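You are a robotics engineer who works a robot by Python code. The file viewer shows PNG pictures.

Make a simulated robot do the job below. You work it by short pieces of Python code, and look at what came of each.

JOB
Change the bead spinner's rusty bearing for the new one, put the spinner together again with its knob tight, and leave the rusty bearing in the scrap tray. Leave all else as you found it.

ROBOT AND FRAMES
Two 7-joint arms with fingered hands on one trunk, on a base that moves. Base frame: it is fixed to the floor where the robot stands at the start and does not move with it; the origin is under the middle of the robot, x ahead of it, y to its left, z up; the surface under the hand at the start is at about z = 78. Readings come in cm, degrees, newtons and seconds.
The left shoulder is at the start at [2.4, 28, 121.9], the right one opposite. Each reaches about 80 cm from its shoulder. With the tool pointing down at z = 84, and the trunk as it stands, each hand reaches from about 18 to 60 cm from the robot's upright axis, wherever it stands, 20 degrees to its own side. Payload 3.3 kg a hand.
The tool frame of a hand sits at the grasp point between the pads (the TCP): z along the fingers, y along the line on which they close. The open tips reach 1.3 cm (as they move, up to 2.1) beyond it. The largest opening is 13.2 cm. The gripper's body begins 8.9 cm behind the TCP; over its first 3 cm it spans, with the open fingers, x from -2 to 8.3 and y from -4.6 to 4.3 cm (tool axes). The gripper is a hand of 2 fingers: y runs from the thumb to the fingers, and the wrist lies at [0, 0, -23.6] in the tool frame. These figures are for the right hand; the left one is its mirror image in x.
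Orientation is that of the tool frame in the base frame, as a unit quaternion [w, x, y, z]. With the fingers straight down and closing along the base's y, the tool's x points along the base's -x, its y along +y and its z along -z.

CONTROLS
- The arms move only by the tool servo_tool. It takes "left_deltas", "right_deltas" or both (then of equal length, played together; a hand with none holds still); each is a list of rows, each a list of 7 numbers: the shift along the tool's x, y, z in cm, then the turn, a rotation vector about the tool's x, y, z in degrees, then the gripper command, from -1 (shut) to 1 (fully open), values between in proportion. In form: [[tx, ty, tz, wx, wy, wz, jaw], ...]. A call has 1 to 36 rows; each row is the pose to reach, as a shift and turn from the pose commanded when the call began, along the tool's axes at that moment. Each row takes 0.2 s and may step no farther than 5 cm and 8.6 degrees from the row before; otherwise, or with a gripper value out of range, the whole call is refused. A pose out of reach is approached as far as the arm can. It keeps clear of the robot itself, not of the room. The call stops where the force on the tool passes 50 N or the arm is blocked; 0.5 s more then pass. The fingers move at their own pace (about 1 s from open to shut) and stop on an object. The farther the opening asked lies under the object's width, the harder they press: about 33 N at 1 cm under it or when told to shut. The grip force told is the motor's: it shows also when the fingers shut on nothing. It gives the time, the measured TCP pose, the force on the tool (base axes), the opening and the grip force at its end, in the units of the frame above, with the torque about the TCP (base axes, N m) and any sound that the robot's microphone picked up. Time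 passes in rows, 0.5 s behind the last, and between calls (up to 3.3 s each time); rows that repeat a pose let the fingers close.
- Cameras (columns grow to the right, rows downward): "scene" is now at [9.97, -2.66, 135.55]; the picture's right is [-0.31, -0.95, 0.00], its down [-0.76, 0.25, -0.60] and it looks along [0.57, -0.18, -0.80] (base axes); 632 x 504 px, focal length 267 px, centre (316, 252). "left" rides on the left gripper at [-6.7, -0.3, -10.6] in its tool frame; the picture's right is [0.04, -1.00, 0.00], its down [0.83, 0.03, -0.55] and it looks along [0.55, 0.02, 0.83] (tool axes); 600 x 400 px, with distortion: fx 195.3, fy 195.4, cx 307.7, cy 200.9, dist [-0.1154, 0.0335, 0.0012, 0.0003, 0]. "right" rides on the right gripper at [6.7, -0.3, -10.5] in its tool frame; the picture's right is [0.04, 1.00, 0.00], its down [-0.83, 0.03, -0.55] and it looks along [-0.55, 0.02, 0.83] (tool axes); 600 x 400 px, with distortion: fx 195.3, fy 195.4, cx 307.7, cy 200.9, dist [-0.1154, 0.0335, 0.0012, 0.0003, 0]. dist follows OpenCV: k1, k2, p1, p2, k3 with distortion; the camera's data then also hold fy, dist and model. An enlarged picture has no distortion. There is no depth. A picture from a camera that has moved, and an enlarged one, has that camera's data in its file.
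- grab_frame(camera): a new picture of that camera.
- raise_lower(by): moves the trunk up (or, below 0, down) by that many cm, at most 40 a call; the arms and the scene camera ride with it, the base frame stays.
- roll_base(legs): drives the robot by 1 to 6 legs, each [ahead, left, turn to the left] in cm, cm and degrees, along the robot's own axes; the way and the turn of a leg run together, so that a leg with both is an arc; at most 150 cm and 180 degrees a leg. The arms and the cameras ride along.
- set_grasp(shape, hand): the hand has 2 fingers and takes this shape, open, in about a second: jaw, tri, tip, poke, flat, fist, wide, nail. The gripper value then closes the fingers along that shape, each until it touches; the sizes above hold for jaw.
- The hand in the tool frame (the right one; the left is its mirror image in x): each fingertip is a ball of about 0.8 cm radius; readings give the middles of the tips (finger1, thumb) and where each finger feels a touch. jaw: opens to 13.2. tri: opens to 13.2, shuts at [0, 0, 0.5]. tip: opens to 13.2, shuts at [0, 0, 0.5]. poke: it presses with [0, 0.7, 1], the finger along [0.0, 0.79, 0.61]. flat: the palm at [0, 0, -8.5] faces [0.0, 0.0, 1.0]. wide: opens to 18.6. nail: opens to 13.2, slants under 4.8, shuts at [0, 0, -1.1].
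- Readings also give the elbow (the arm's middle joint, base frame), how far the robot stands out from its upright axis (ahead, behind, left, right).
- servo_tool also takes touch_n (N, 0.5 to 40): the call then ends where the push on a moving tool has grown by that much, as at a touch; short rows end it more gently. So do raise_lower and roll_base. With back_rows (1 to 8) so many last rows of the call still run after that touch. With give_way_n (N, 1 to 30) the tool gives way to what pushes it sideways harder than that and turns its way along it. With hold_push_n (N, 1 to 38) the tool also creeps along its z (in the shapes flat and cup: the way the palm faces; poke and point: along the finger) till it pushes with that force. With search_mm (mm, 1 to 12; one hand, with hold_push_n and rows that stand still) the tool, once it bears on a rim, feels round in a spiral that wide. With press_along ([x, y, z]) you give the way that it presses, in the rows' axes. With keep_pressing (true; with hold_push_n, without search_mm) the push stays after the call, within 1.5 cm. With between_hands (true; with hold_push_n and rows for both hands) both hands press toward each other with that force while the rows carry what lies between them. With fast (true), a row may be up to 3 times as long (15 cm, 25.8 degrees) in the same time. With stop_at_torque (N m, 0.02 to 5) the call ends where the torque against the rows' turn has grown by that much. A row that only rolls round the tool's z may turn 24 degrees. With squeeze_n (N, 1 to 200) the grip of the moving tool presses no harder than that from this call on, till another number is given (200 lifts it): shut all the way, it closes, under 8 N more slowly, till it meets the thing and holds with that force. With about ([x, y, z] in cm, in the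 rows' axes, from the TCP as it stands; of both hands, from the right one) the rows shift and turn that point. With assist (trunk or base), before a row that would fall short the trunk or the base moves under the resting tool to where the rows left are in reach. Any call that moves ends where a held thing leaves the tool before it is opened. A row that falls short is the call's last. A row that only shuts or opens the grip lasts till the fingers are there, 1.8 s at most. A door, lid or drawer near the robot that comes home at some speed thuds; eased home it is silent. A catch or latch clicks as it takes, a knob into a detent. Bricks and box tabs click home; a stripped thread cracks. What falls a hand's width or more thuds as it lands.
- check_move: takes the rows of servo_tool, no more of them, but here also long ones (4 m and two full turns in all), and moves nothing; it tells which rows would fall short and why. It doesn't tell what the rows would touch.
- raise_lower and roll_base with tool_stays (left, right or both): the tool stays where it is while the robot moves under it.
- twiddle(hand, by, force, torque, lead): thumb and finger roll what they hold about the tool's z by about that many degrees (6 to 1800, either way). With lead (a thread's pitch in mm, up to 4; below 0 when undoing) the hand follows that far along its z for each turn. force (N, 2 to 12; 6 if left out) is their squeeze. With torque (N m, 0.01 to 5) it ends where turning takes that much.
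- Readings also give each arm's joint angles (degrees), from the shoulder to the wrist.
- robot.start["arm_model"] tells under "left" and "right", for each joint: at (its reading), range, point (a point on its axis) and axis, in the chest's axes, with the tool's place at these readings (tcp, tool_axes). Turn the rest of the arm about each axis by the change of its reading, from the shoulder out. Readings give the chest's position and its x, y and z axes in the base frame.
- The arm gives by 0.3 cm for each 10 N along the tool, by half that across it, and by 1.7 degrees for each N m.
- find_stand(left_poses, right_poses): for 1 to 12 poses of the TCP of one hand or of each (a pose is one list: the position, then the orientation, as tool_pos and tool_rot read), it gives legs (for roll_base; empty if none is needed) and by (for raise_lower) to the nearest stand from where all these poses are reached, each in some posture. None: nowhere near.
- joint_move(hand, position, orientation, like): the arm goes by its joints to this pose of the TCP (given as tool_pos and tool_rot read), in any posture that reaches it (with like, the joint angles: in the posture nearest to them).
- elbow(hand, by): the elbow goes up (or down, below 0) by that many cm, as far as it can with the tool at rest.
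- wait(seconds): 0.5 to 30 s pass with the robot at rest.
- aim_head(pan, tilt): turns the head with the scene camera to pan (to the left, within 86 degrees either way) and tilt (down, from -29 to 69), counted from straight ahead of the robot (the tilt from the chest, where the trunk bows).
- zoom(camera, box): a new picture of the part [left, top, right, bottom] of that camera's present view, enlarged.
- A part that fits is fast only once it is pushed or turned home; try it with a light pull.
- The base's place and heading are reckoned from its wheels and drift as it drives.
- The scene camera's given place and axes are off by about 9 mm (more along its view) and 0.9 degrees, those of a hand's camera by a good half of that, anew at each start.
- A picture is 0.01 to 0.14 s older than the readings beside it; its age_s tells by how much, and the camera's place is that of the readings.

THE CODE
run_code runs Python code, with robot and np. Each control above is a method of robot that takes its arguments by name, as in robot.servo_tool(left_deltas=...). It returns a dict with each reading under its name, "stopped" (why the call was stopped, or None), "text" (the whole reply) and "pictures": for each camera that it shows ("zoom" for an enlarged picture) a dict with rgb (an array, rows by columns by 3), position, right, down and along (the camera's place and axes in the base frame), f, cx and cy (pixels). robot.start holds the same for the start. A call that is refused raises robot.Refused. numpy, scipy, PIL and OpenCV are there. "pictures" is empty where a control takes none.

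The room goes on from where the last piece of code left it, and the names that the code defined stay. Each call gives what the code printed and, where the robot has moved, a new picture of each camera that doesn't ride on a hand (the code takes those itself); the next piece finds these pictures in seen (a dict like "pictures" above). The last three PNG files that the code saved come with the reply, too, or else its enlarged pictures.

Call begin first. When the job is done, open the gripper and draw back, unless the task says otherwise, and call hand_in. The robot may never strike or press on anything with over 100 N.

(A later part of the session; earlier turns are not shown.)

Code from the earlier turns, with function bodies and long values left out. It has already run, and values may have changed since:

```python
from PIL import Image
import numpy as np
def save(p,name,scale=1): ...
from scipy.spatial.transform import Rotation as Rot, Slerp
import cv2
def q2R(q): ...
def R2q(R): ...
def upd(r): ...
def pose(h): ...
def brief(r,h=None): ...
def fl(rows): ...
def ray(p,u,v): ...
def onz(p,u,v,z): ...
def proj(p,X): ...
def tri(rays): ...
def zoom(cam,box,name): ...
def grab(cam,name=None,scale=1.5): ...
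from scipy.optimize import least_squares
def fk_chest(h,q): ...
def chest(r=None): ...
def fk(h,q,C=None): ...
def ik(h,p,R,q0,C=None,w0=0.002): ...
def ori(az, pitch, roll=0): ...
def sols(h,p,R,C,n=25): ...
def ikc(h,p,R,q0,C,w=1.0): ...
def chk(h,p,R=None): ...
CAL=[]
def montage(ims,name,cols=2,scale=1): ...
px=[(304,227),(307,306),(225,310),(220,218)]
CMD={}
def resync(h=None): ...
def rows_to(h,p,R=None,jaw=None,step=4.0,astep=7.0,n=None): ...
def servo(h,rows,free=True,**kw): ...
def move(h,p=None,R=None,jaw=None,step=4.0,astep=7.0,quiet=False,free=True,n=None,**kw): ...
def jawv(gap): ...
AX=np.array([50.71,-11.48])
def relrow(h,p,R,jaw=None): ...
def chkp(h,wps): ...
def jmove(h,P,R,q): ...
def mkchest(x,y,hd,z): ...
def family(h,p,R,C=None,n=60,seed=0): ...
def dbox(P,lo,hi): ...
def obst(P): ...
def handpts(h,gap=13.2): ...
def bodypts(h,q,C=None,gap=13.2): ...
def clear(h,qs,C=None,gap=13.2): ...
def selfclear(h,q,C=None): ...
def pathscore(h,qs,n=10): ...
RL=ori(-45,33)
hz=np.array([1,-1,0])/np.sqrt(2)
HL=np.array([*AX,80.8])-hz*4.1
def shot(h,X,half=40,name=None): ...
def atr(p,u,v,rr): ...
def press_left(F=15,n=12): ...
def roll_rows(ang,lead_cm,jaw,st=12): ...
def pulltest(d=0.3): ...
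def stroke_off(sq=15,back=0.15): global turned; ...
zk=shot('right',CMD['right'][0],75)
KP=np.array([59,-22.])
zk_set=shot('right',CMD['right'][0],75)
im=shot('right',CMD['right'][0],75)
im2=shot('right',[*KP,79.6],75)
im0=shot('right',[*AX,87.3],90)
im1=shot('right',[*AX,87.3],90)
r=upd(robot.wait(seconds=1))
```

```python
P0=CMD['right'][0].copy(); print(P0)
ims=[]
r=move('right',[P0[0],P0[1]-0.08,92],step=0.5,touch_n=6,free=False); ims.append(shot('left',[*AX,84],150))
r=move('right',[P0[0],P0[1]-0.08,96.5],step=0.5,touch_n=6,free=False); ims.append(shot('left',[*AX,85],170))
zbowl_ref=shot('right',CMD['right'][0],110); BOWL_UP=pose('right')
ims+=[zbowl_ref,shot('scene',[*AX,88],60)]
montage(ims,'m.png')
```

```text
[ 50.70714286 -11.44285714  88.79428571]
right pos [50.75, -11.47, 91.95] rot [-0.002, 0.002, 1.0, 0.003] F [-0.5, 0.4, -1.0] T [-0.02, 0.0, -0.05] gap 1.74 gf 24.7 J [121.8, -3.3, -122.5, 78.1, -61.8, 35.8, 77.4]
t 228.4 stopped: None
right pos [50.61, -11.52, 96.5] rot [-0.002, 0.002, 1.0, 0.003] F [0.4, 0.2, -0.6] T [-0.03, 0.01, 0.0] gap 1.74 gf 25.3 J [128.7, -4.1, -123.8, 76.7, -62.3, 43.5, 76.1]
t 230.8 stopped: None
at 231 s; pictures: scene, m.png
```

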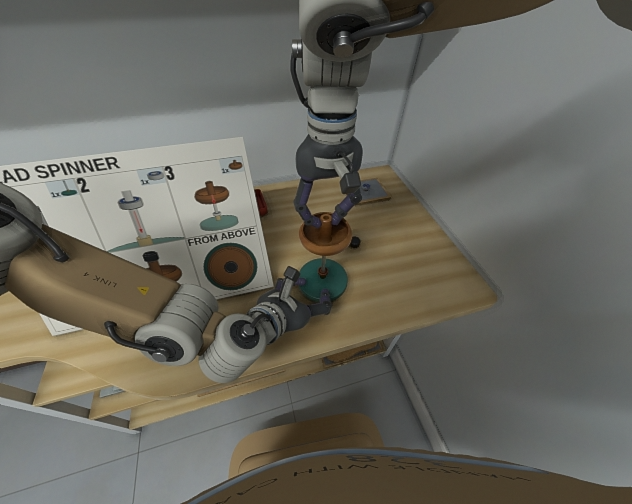

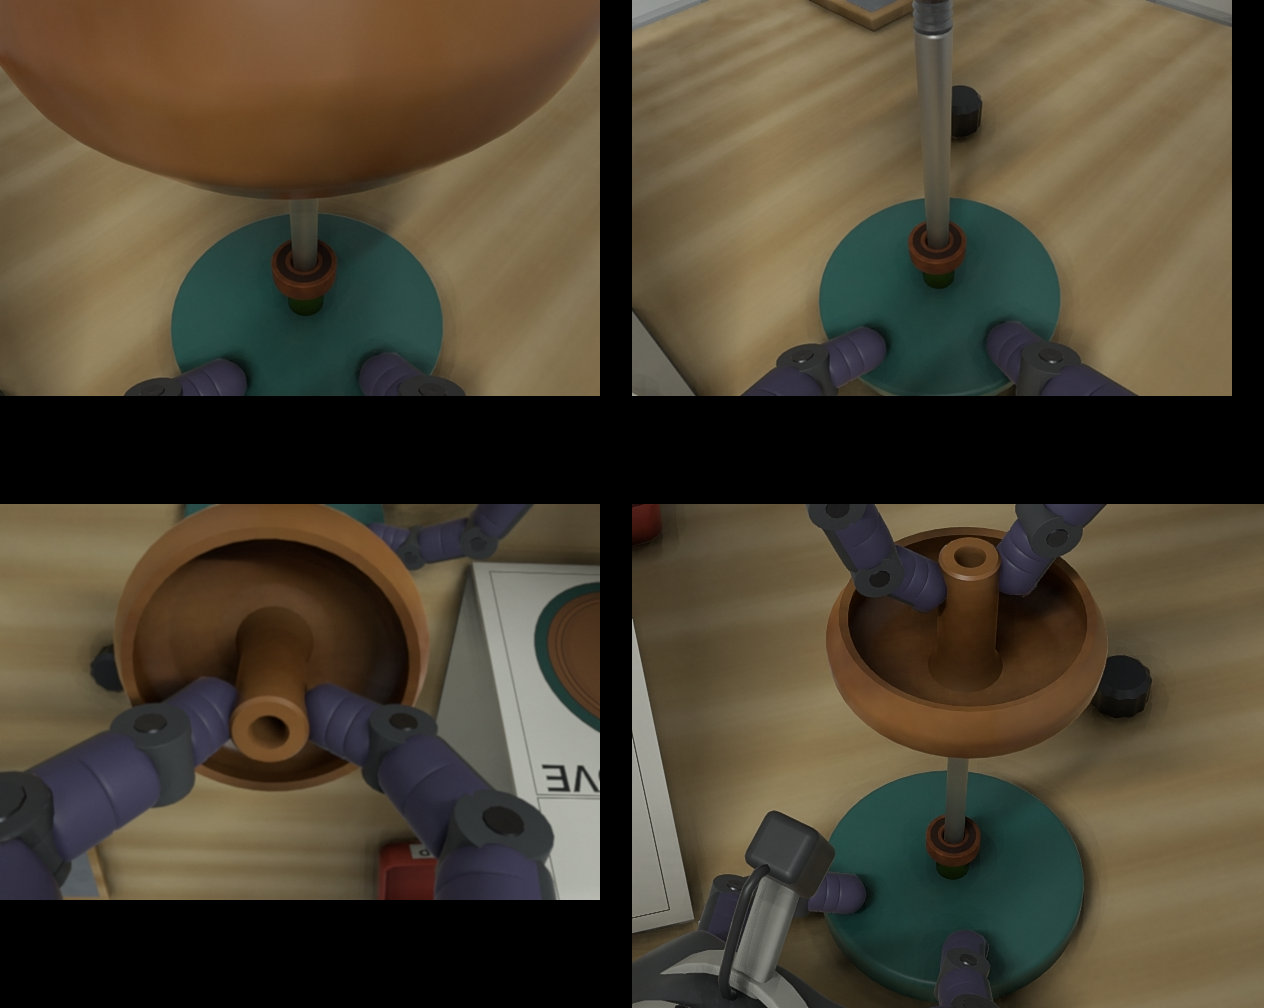

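```python
BP=np.array([50.5,-24.0])
r=move('right',[50.6,-18,97],step=2); print(r['right_elbow'])
r=move('right',[*BP,96],step=2); print(r['right_elbow'])
r=move('right',[*BP,85.5],step=2,touch_n=5); print(r['right_elbow'])
r=move('right',[*BP,82],step=0.2,touch_n=2.5)
r=servo('right',[[0,0,0,0,0,0,-1]]*6,hold_push_n=3); brief(r,'right')
BOWL_SET=pose('right')
montage([shot('right',CMD['right'][0],110),shot('scene',[*BP,81],50),shot('left',[*BP,80],100)],'m.png')
```

```text
right pos [50.67, -17.94, 96.97] rot [-0.003, 0.0, 1.0, 0.003] F [0.4, 0.0, -0.8] T [0.0, 0.02, -0.02] gap 1.74 gf 25.0 J [130.5, 6.3, -125.6, 84.1, -63.2, 40.8, 71.1]
t 232.1 stopped: None
[32.76, -30.98, 131.05]
right pos [50.46, -24.04, 96.13] rot [-0.003, 0.0, 1.0, 0.003] F [-0.1, -0.1, -0.8] T [-0.02, -0.01, 0.03] gap 1.74 gf 25.1 J [130.1, 15.6, -127.1, 88.6, -65.3, 36.9, 64.6]
t 233.5 stopped: None
[32.11, -35.48, 130.63]
right pos [50.57, -23.93, 85.21] rot [0.001, 0.001, 1.0, 0.001] F [0.6, -0.5, -0.9] T [0.0, 0.0, 0.0] gap 1.74 gf 24.9 J [114.7, 17.2, -125.9, 89.7, -60.9, 21.2, 66.9]
t 238.1 stopped: None
[35.3, -36.31, 123.43]
right pos [50.43, -24.07, 83.33] rot [0.001, 0.001, 1.0, 0.001] F [0.3, -0.6, -0.3] T [-0.04, 0.05, -0.01] gap 1.75 gf 25.5 J [111.8, 17.0, -126.3, 89.1, -59.6, 18.8, 66.7]
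t 241.3 stopped: stopped in row 14 (right hand): the force on the tool changed by as much as was asked; the commanded pose now lies on the row's line, as far along as the tool got
right pos [50.45, -24.09, 83.29] rot [0.001, 0.001, 1.0, 0.001] F [0.1, 0.3, 3.3] T [0.02, 0.0, 0.03] gap 1.75 gf 25.1 J [111.7, 17.0, -126.3, 88.9, -59.6, 18.8, 66.6]
t 242.7 stopped: None
at 243 s; pictures: scene, m.png
```

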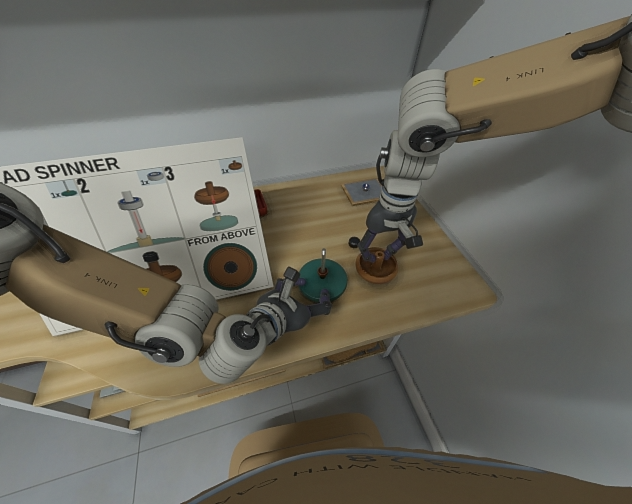

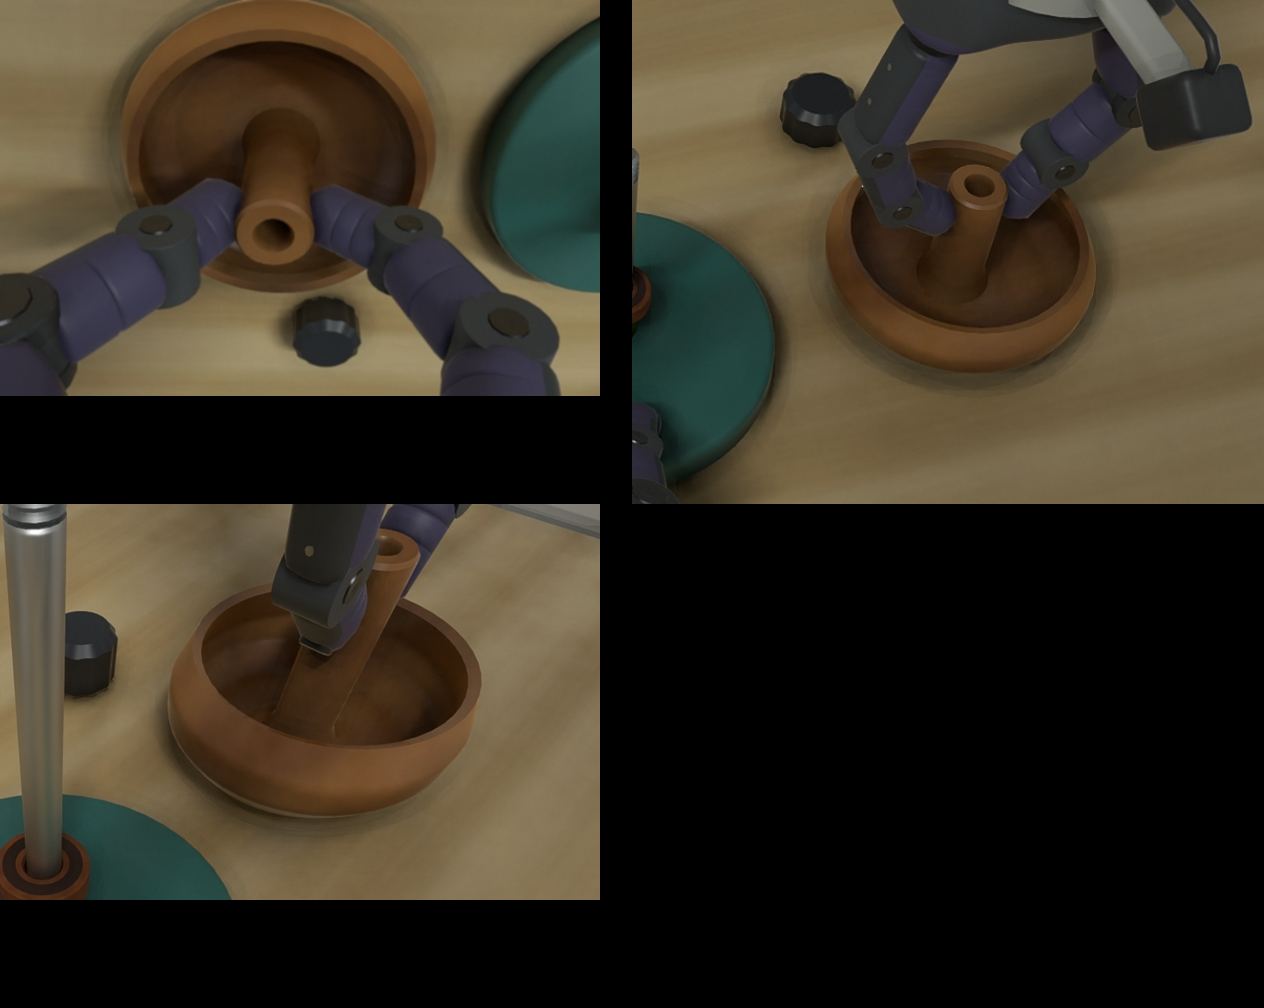

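```python
r=servo('right',[[0,0,-0.08,0,0,0,jawv(2.5)]]*3+[[0,0,-0.08,0,0,0,jawv(3.6)]]*3,free=False)
r=move('right',CMD['right'][0]+[0,0,4],step=1,quiet=True)
imb=shot('scene',[*BP,81],50)
r=move('right',[50.6,-22,94],step=3,quiet=True)
r=move('right',[*AX,93],ori(0,90,0),jaw=jawv(5),step=3)
CAL2=[]
for roll in (90,0,-90,-180):
    cur=Rot.from_matrix(ori(0,90,0).T@CMD['right'][1]).as_rotvec(degrees=True)[2]
    r=move('right',[*AX,93],ori(0,90,roll),astep=12 if False else 7,quiet=True); r=move('right',[*AX,93],ori(0,90,roll),quiet=True)
    print(r['right_tool_pos'],CMD['right'][0].round(2))
    CAL2.append(shot('right',[*AX,86],55))
montage(CAL2,'m.png'); save(imb,'b.png')
```

```text
right pos [50.53, -11.21, 93.09] rot [-0.001, 0.001, 1.0, 0.001] F [0.4, -0.4, 0.3] T [0.01, -0.01, 0.0] gap 4.92 gf 0.1 J [120.7, -2.7, -116.9, 76.1, -69.2, 34.0, 73.8]
t 248.7 stopped: None
[50.61, -11.36, 92.88] [ 50.69 -11.46  92.98]
[50.6, -11.52, 93.16] [ 50.7  -11.48  93.02]
[50.77, -11.34, 93.05] [ 50.72 -11.46  93.01]
[50.77, -11.48, 92.98] [ 50.72 -11.48  93.  ]
at 263 s; pictures: scene, m.png, b.png
```

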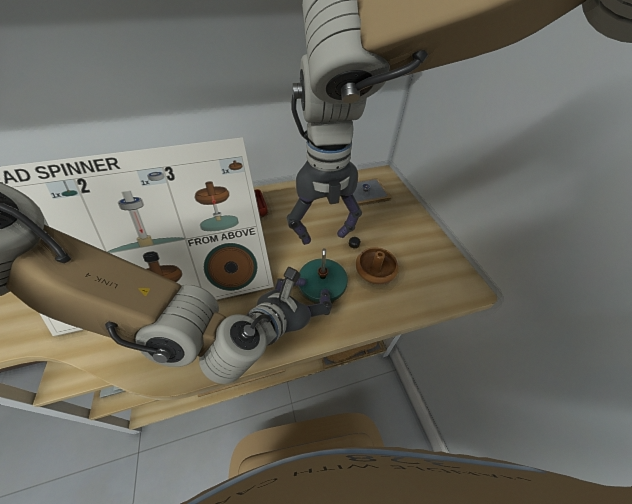

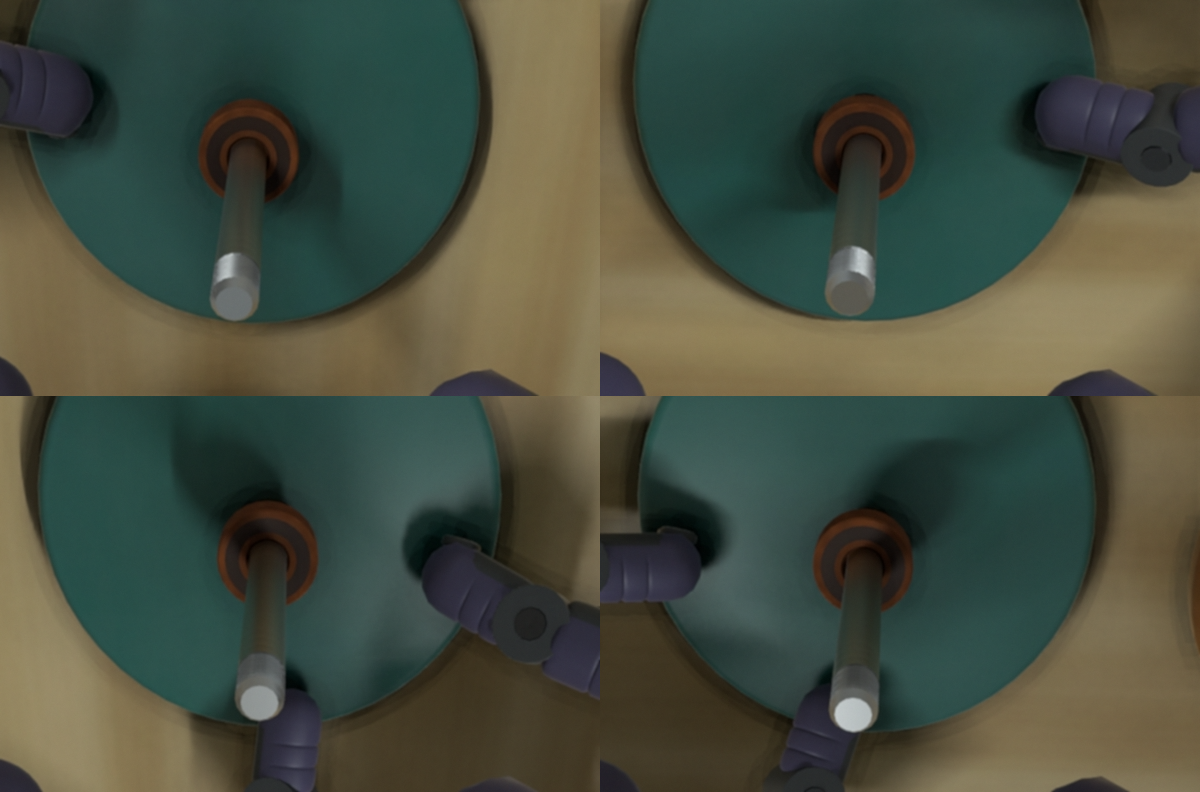

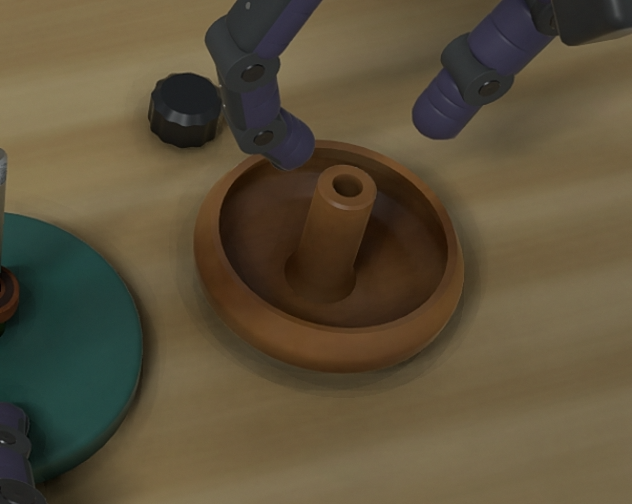

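```python
def nominal_mount(zs_):
    ps_=[];Rs=[]
    for z_ in zs_:
        p_,R_=z_['tool']; ps_.append(R_.T@(np.array(z_['position'])-p_)); Rs.append(R_.T@np.c_[z_['right'],z_['down'],z_['along']])
    return np.mean(ps_,0),np.std(ps_,0),Rot.from_matrix(np.array(Rs)).mean().as_matrix()
MP,sd_,MR=nominal_mount(CAL+CAL2+[zk,zk_set,zbowl_ref,im0,im1,im2]); print(MP,sd_,MR.round(4))
CE=np.zeros(6)
def cam(z_,tool=None,ce=None):
    ce=CE if ce is None else ce
    p_,R_=tool or z_.get('cmd') or z_['tool']; Rc=R_@Rot.from_rotvec(ce[3:],degrees=True).as_matrix()@MR
    c=dict(z_); c.update(position=p_+R_@(MP+ce[:3]),right=Rc[:,0],down=Rc[:,1],along=Rc[:,2]); return c
for z_,ro in zip(CAL2,(90,0,-90,-180)): z_['cmd']=(np.array([*AX,93.]),ori(0,90,ro))
# seal ring centre by colour
def seal(z_,c0):
    im=np.asarray(z_['rgb']).astype(float); g=im[...,0]-im[...,1]
    pts=[]
    for a in np.radians(np.r_[-60:61:8,120:241:8]):
        rr=np.arange(30,62,0.25); v=cv2.remap(g.astype(np.float32),(c0[0]+rr*np.cos(a)).astype(np.float32)[None],(c0[1]+rr*np.sin(a)).astype(np.float32)[None],cv2.INTER_LINEAR)[0]
        d=np.gradient(v); i=np.argmax(d[:70]); pts.append([c0[0]+rr[i]*np.cos(a),c0[1]+rr[i]*np.sin(a)])
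    e=cv2.fitEllipse(np.array(pts,np.float32)); return e
top=[(234,302),(251,297),(259,306),(253,318)]
brg=[]
for z_,c0 in zip(CAL2,[(248,156),(264,152),(268,162),(263,170)]):
    e=seal(z_,c0); print(e); brg.append(e[0])
def resid(x):
    ce=x[:6]; A=x[6:8]; zt=x[8]; A0=x[9:11]; out=[]
    for z_,t_,b_ in zip(CAL2,top,brg):
        c=cam(z_,ce=ce); out+=list((proj(c,[*A,zt])-t_)/3)+list((proj(c,[*A,82.05])-b_)/2.5)
    for z_,t_ in zip(CAL,px):
        c=cam(z_,ce=ce); out+=list((proj(c,[*A0,89.7])-t_)/5)
    return np.r_[out,ce[:3]/0.5,ce[3:]/0.5,(zt-89.2)/0.4,(A0-A)/0.1]
s=least_squares(resid,np.r_[np.zeros(6),AX,89.2,AX]); print(s.x.round(3),s.fun.round(1))
```

```text
[  6.68090429  -0.25984248 -10.60966969] [0.11966046 0.0912962  0.06775663] [[ 4.140e-02 -8.323e-01 -5.527e-01]
 [ 9.991e-01  3.430e-02  2.310e-02]
 [-3.000e-04 -5.532e-01  8.330e-01]]
((247.78244018554688, 157.56405639648438), (83.51239776611328, 84.75364685058594), 137.0775604248047)
((263.4430847167969, 153.19361877441406), (82.859375, 85.5833969116211), 108.50861358642578)
((267.11749267578125, 163.87506103515625), (84.10546875, 85.39176940917969), 128.4706573486328)
((262.2944641113281, 171.1348114013672), (82.59000396728516, 84.78934478759766), 113.44134521484375)
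[  0.556   0.654  -0.423  -0.297   0.542  -0.131  50.655 -11.52   89.253
  50.759 -11.495] [ 0.2  0.4 -0.3  0.5  0.1 -0.2  0.  -0.8 -0.5  0.8  0.4 -0.3 -0.4 -1.1
  0.  -0.3  0.4  0.2  0.4  0.1  0.3  1.2 -0.   0.4  1.1  1.3 -0.8 -0.6
  1.1 -0.3  0.1  1.   0.2]
at 263 s; pictures: none, as the robot has not moved
```

```python
CE=s.x[:6].copy(); AX=s.x[6:8].copy(); ZTOP=89.25
_shot=shot
def shot(h,X,half=40,name=None):
    z=_shot(h,X,half,name)
    if h!='scene': z['cmd']=(CMD[h][0].copy(),CMD[h][1].copy())
    return z
r=move('right',[*AX,93],ori(0,90,-135),jaw=jawv(3.6),quiet=True); r=move('right',[*AX,93],ori(0,90,-135),quiet=True)
r=move('right',[*AX,86],step=1,touch_n=3)
r=move('right',[*AX,82.2],step=0.5,touch_n=3)
a=shot('right',[*AX,82],75); print(proj(cam(a),[*AX,82.05]))
montage([a,shot('left',[*AX,82],75),shot('scene',[*AX,85],50)],'m.png')
```

```text
right pos [50.68, -11.45, 86.23] rot [0.0, 0.924, -0.382, 0.001] F [-0.1, 0.9, 1.1] T [0.04, 0.04, -0.02] gap 3.54 gf 0.1 J [114.6, -3.6, -124.4, 78.5, -58.5, 28.4, -56.2]
t 268.5 stopped: None
right pos [50.67, -11.53, 82.31] rot [0.0, 0.924, -0.382, 0.0] F [0.1, 0.8, 0.1] T [-0.01, -0.01, 0.01] gap 3.54 gf 0.1 J [109.4, -4.3, -126.3, 77.0, -56.3, 24.5, -56.3]
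t 270.5 stopped: None
[258.84320159 218.59863902]
at 270 s; pictures: scene, m.png
```

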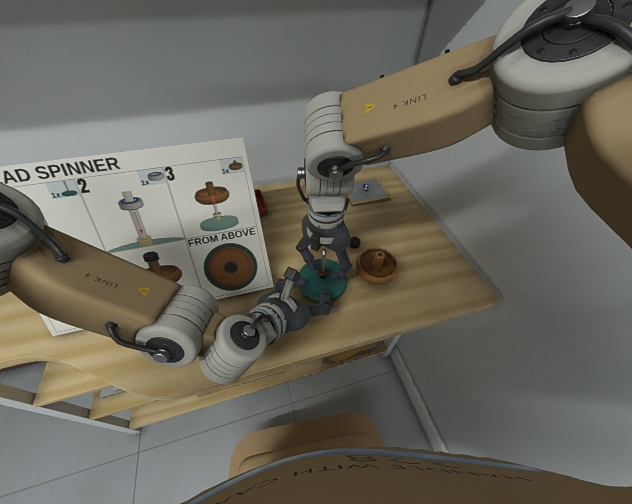

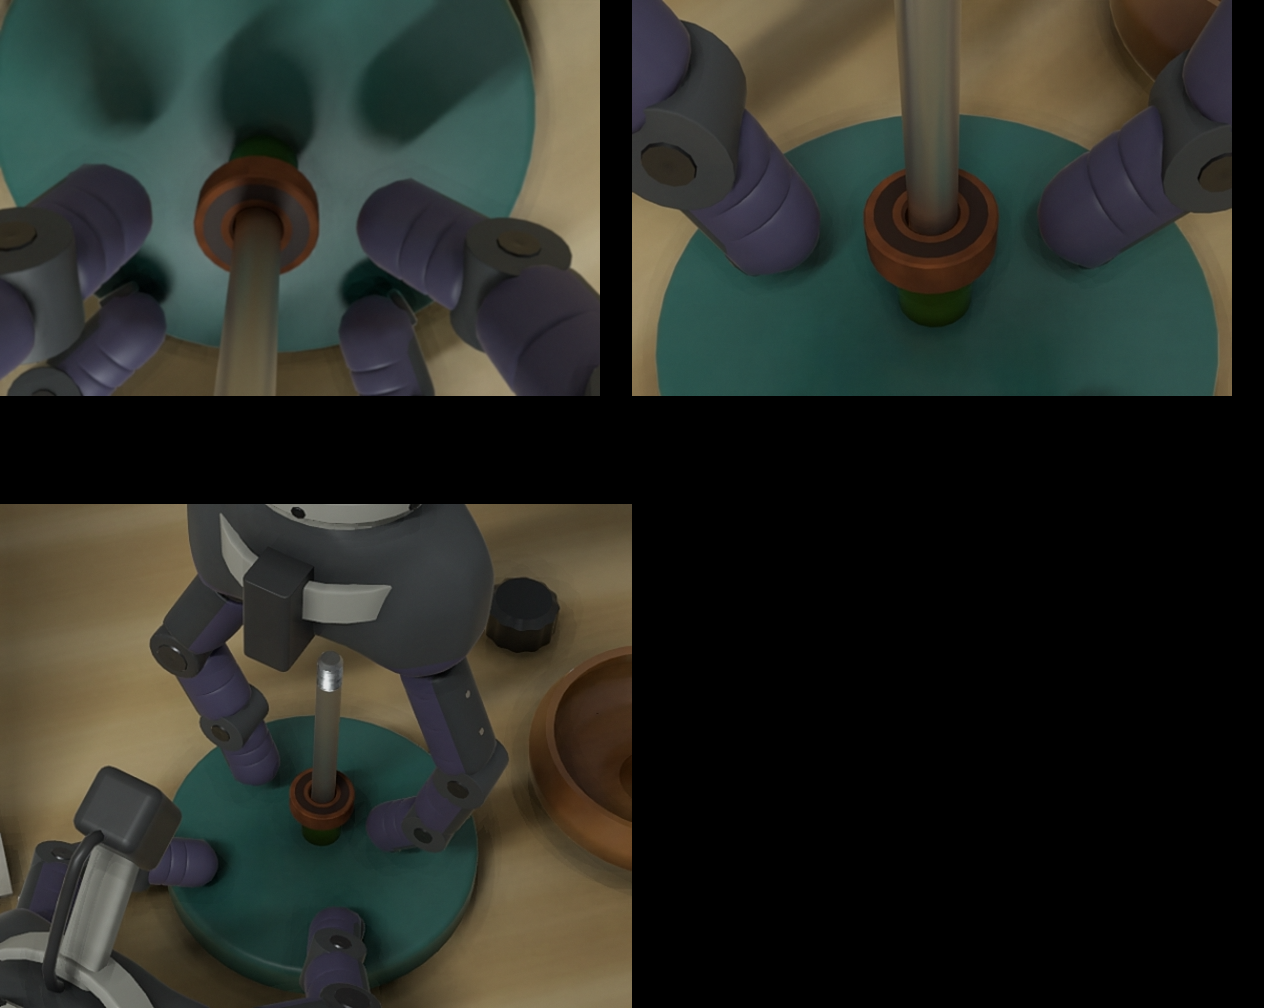

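```python
r=move('right',[*AX,82.05],step=0.5,free=False)
servo('right',[[0,0,0,0,0,0,jawv(2.7)]]*3,free=False)
r=servo('right',[[0,0,0,0,0,0,-1]]*5,free=False,squeeze_n=14); brief(r,'right'); print(r.get('right_touch'),r['right_fingertips'])
old_ref=shot('right',[*AX,82],75); b=shot('left',[*AX,82],75)
r=move('right',[*AX,83.5],step=0.25,touch_n=6,free=False); r=upd(robot.wait(seconds=1)); brief(r)
montage([old_ref,b,shot('right',[*AX,83.5],75),shot('left',[*AX,82],75)],'m.png')
```

```text
right pos [50.64, -11.6, 81.95] rot [0.0, 0.924, -0.383, 0.001] F [0.8, -0.1, 0.7] T [0.02, -0.01, 0.03] gap 3.54 gf 0.1 J [109.2, -4.3, -126.4, 77.1, -56.2, 24.2, -56.3]
t 271.0 stopped: None
right pos [50.65, -11.6, 81.95] rot [0.0, 0.924, -0.383, 0.001] F [0.5, 0.1, -0.4] T [0.0, 0.0, 0.02] gap 2.0 gf 13.9 J [109.2, -4.3, -126.4, 77.1, -56.2, 24.2, -56.3]
t 273.9 stopped: None
[[0.17, 0.98, 0.44], [0.02, -1.14, 0.38]] [[-0.01, 1.63, 0.44], [0.0, -1.7, 0.36]]
right pos [50.66, -11.5, 83.56] rot [0.0, 0.924, -0.383, 0.001] F [-0.3, -0.1, -0.6] T [0.0, 0.01, 0.0] gap 1.95 gf 14.1 J [111.2, -3.9, -125.4, 77.9, -57.2, 25.5, -56.2]
t 275.5 stopped: None
left pos [47.75, -8.43, 80.57] rot [0.443, 0.331, 0.812, -0.187] F [-1.2, 1.1, 14.3] T [-0.21, 0.02, -0.02] gap 3.87 gf 1.0 J [87.6, 3.0, -132.4, 110.5, 4.6, -61.5, -156.7]
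right pos [50.66, -11.49, 83.54] rot [0.0, 0.924, -0.383, 0.001] F [-0.2, 0.6, -1.9] T [-0.01, -0.03, -0.01] gap 1.95 gf 14.0 J [111.2, -3.9, -125.4, 77.9, -57.2, 25.5, -56.2]
t 276.5 stopped: None
at 277 s; pictures: scene, m.png
```

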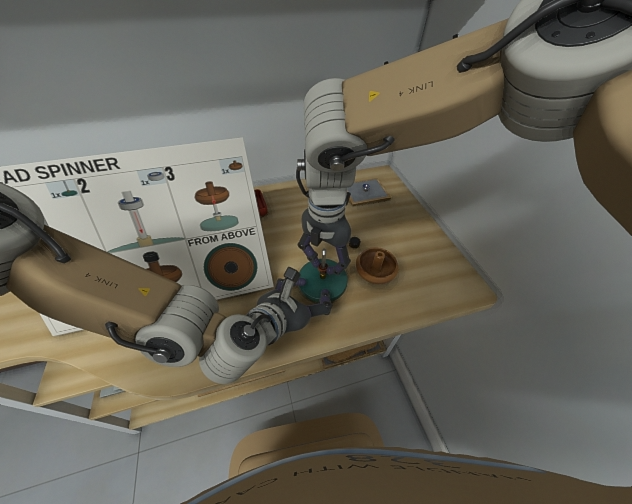

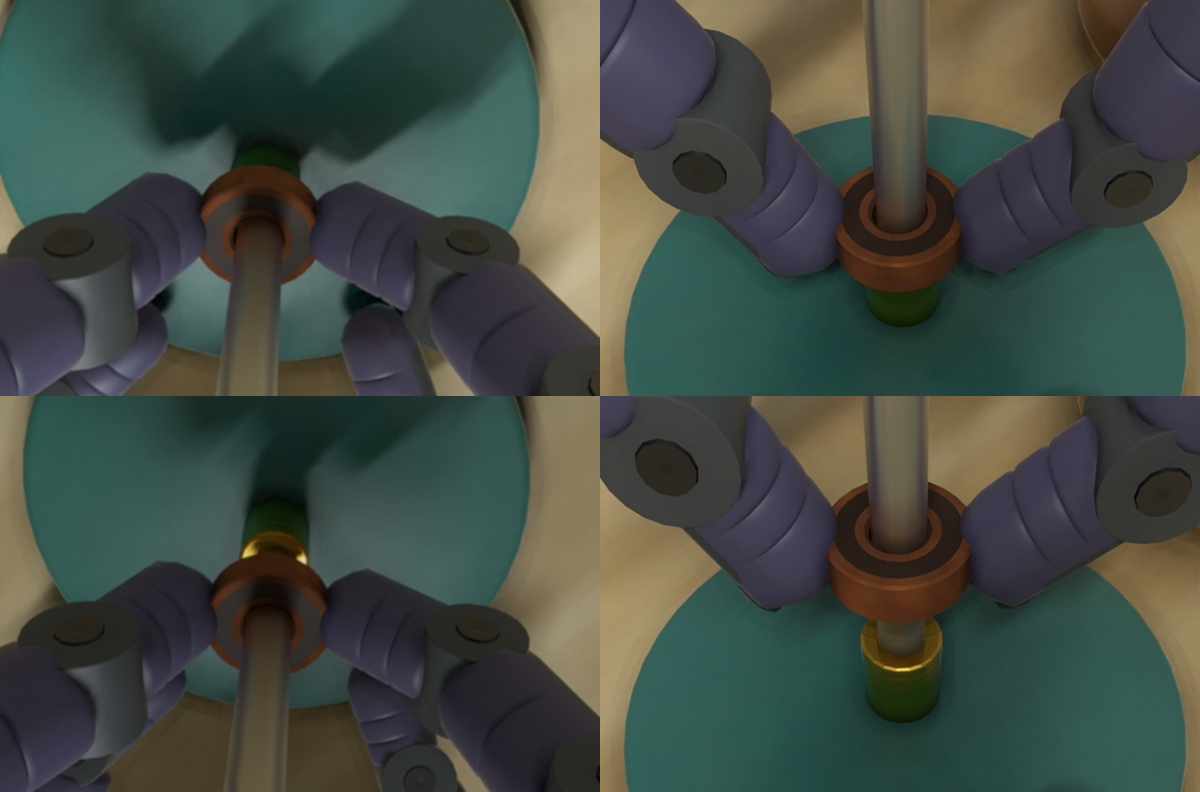

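```python
r=move('right',[*AX,90.8],step=0.5,touch_n=6,free=False)
old_off=shot('right',[*AX,90],60); s1=shot('scene',[*AX,89.5],30)
r=move('right',[*AX,94],step=1)
montage([old_off,s1,shot('right',[*AX,93],75),shot('left',[*AX,84],150)],'m.png')
```

```text
right pos [50.65, -11.43, 90.92] rot [0.0, 0.924, -0.383, 0.001] F [0.0, 1.0, 0.0] T [0.03, -0.01, 0.0] gap 1.94 gf 14.3 J [120.3, -3.0, -121.9, 78.6, -62.2, 33.5, -57.5]
t 279.9 stopped: None
right pos [50.75, -11.45, 94.06] rot [0.0, 0.924, -0.383, 0.001] F [0.7, -0.1, 0.4] T [-0.03, 0.02, 0.02] gap 1.94 gf 13.8 J [124.1, -3.2, -121.1, 77.5, -64.4, 37.6, -59.0]
t 281.2 stopped: None
at 281 s; pictures: scene, m.png
```

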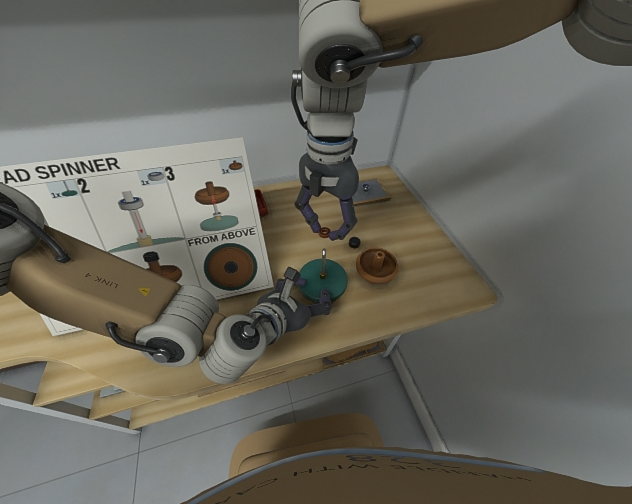

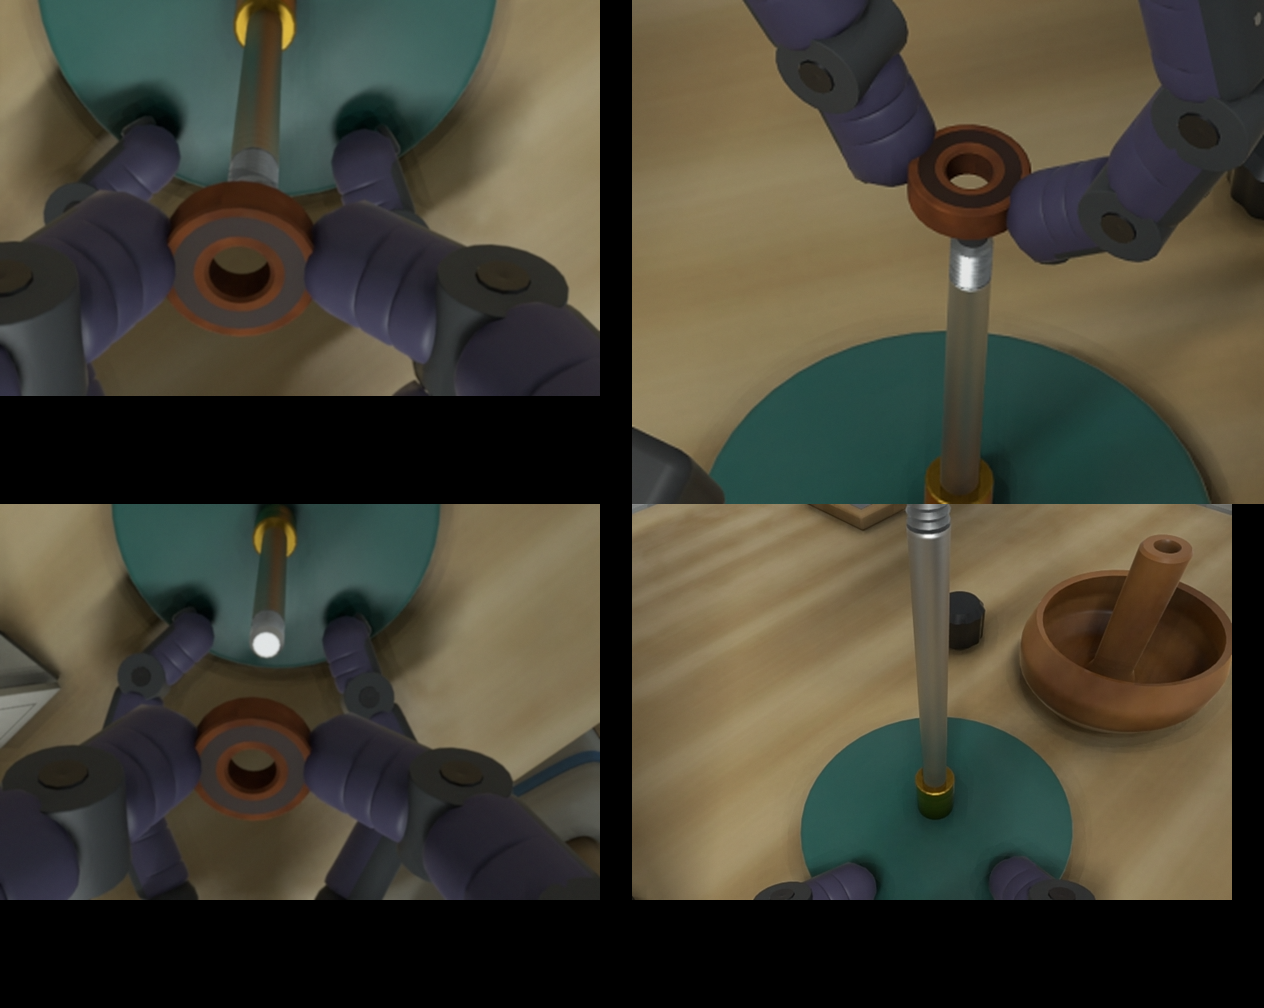

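```python
def left_away():
    resync('left')
    move('left',HL+[0,0,0.8],RL,step=0.4,quiet=True)
    move('left',HL-hz*4+[0,0,2],RL,step=1.5,quiet=True)
    move('left',HL-hz*5+[0,0,6],RL,step=2,quiet=True)
    r=move('left',[44,2,92],ori(-45,40),step=3); print(r['left_elbow'])
left_away()
r=move('right',[52,-18,96],ori(0,90,-100),quiet=True)
chkp('right',[([58,-20,92],ori(20,70,-90))])
r=move('right',[58,-20,92],ori(20,70,-90)); print(r['right_elbow'])
pr=grab('right','r.png',1.8)
```

```text
left pos [44.06, 1.85, 91.98] rot [0.391, 0.35, 0.835, -0.164] F [0.4, -0.8, -0.4] T [-0.01, -0.02, 0.0] gap 3.8 gf 0.0 J [105.4, 16.3, -104.3, 144.7, -68.7, -51.5, -96.9]
t 286.2 stopped: None
[41.79, 31.22, 119.92]
every row is in reach
right fingertips at the last pose, as now bent (base frame): [[56.8, -20.4, 91.0], [59.6, -19.4, 92.2]]
right pos [58.03, -20.0, 91.97] rot [-0.142, 0.806, -0.565, 0.101] F [0.0, -0.2, 0.7] T [0.01, -0.01, 0.02] gap 1.95 gf 13.8 J [118.9, 20.4, -117.9, 92.2, -56.9, 8.8, -40.8]
t 289.6 stopped: None
[33.92, -37.75, 125.54]
at 290 s; pictures: scene, r.png
```

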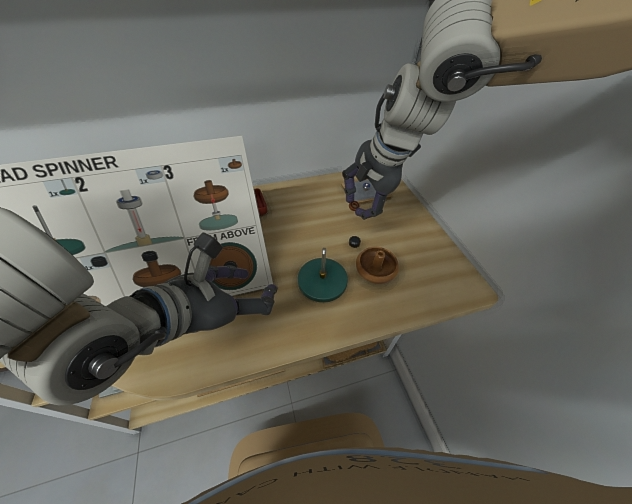

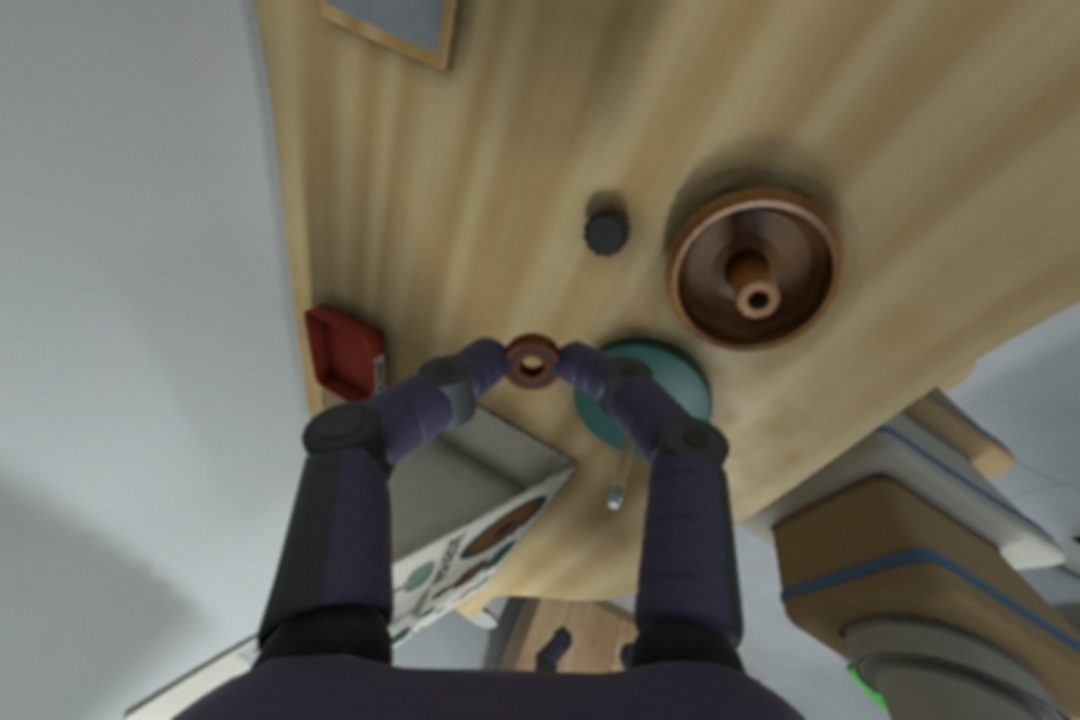

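```python
z=robot.zoom(camera='right',box=[150,160,390,320])['pictures']['zoom']; z['cmd']=CMD['right']; Image.fromarray(z['rgb']).rotate(180).resize((1050,693),Image.LANCZOS).save('z1.png'); ztray=z
pr['cmd']=CMD['right']; c=cam(pr)
for n,(u,v) in dict(t1=(305,308),t2=(386,335),t3=(318,385),t4=(378,398)).items(): print(n,onz(c,u/1.8,v/1.8,80.3).round(1))
for n,(u,v) in dict(corner=(576,466),foot=(475,405),mat1=(446,70),mat2=(320,15)).items(): print(n,onz(c,u/1.8,v/1.8,78.2).round(1))
r=move('right',[56,-17,95],ori(0,80,0)); print(r['right_elbow'])
pr2=grab('right','r.png',1.8); pr2['cmd']=CMD['right']
```

```text
t1 [84.3 -1.7 80.3]
t2 [73.7 -4.6 80.3]
t3 [83.2  9.6 80.3]
t4 [74.   4.9 80.3]
corner [51.4  0.2 78.2]
foot [63.6 -0.1 78.2]
mat1 [ 73.3 -26.6  78.2]
mat2 [ 83.8 -26.3  78.2]
right pos [56.0, -17.14, 95.12] rot [0.085, 0.002, 0.996, 0.003] F [0.5, 0.1, -0.5] T [0.03, -0.03, 0.01] gap 1.95 gf 13.9 J [121.0, 7.1, -115.0, 77.8, -70.6, 23.0, 66.4]
t 293.2 stopped: None
[35.2, -31.27, 127.41]
at 293 s; pictures: scene, z1.png, r.png
```

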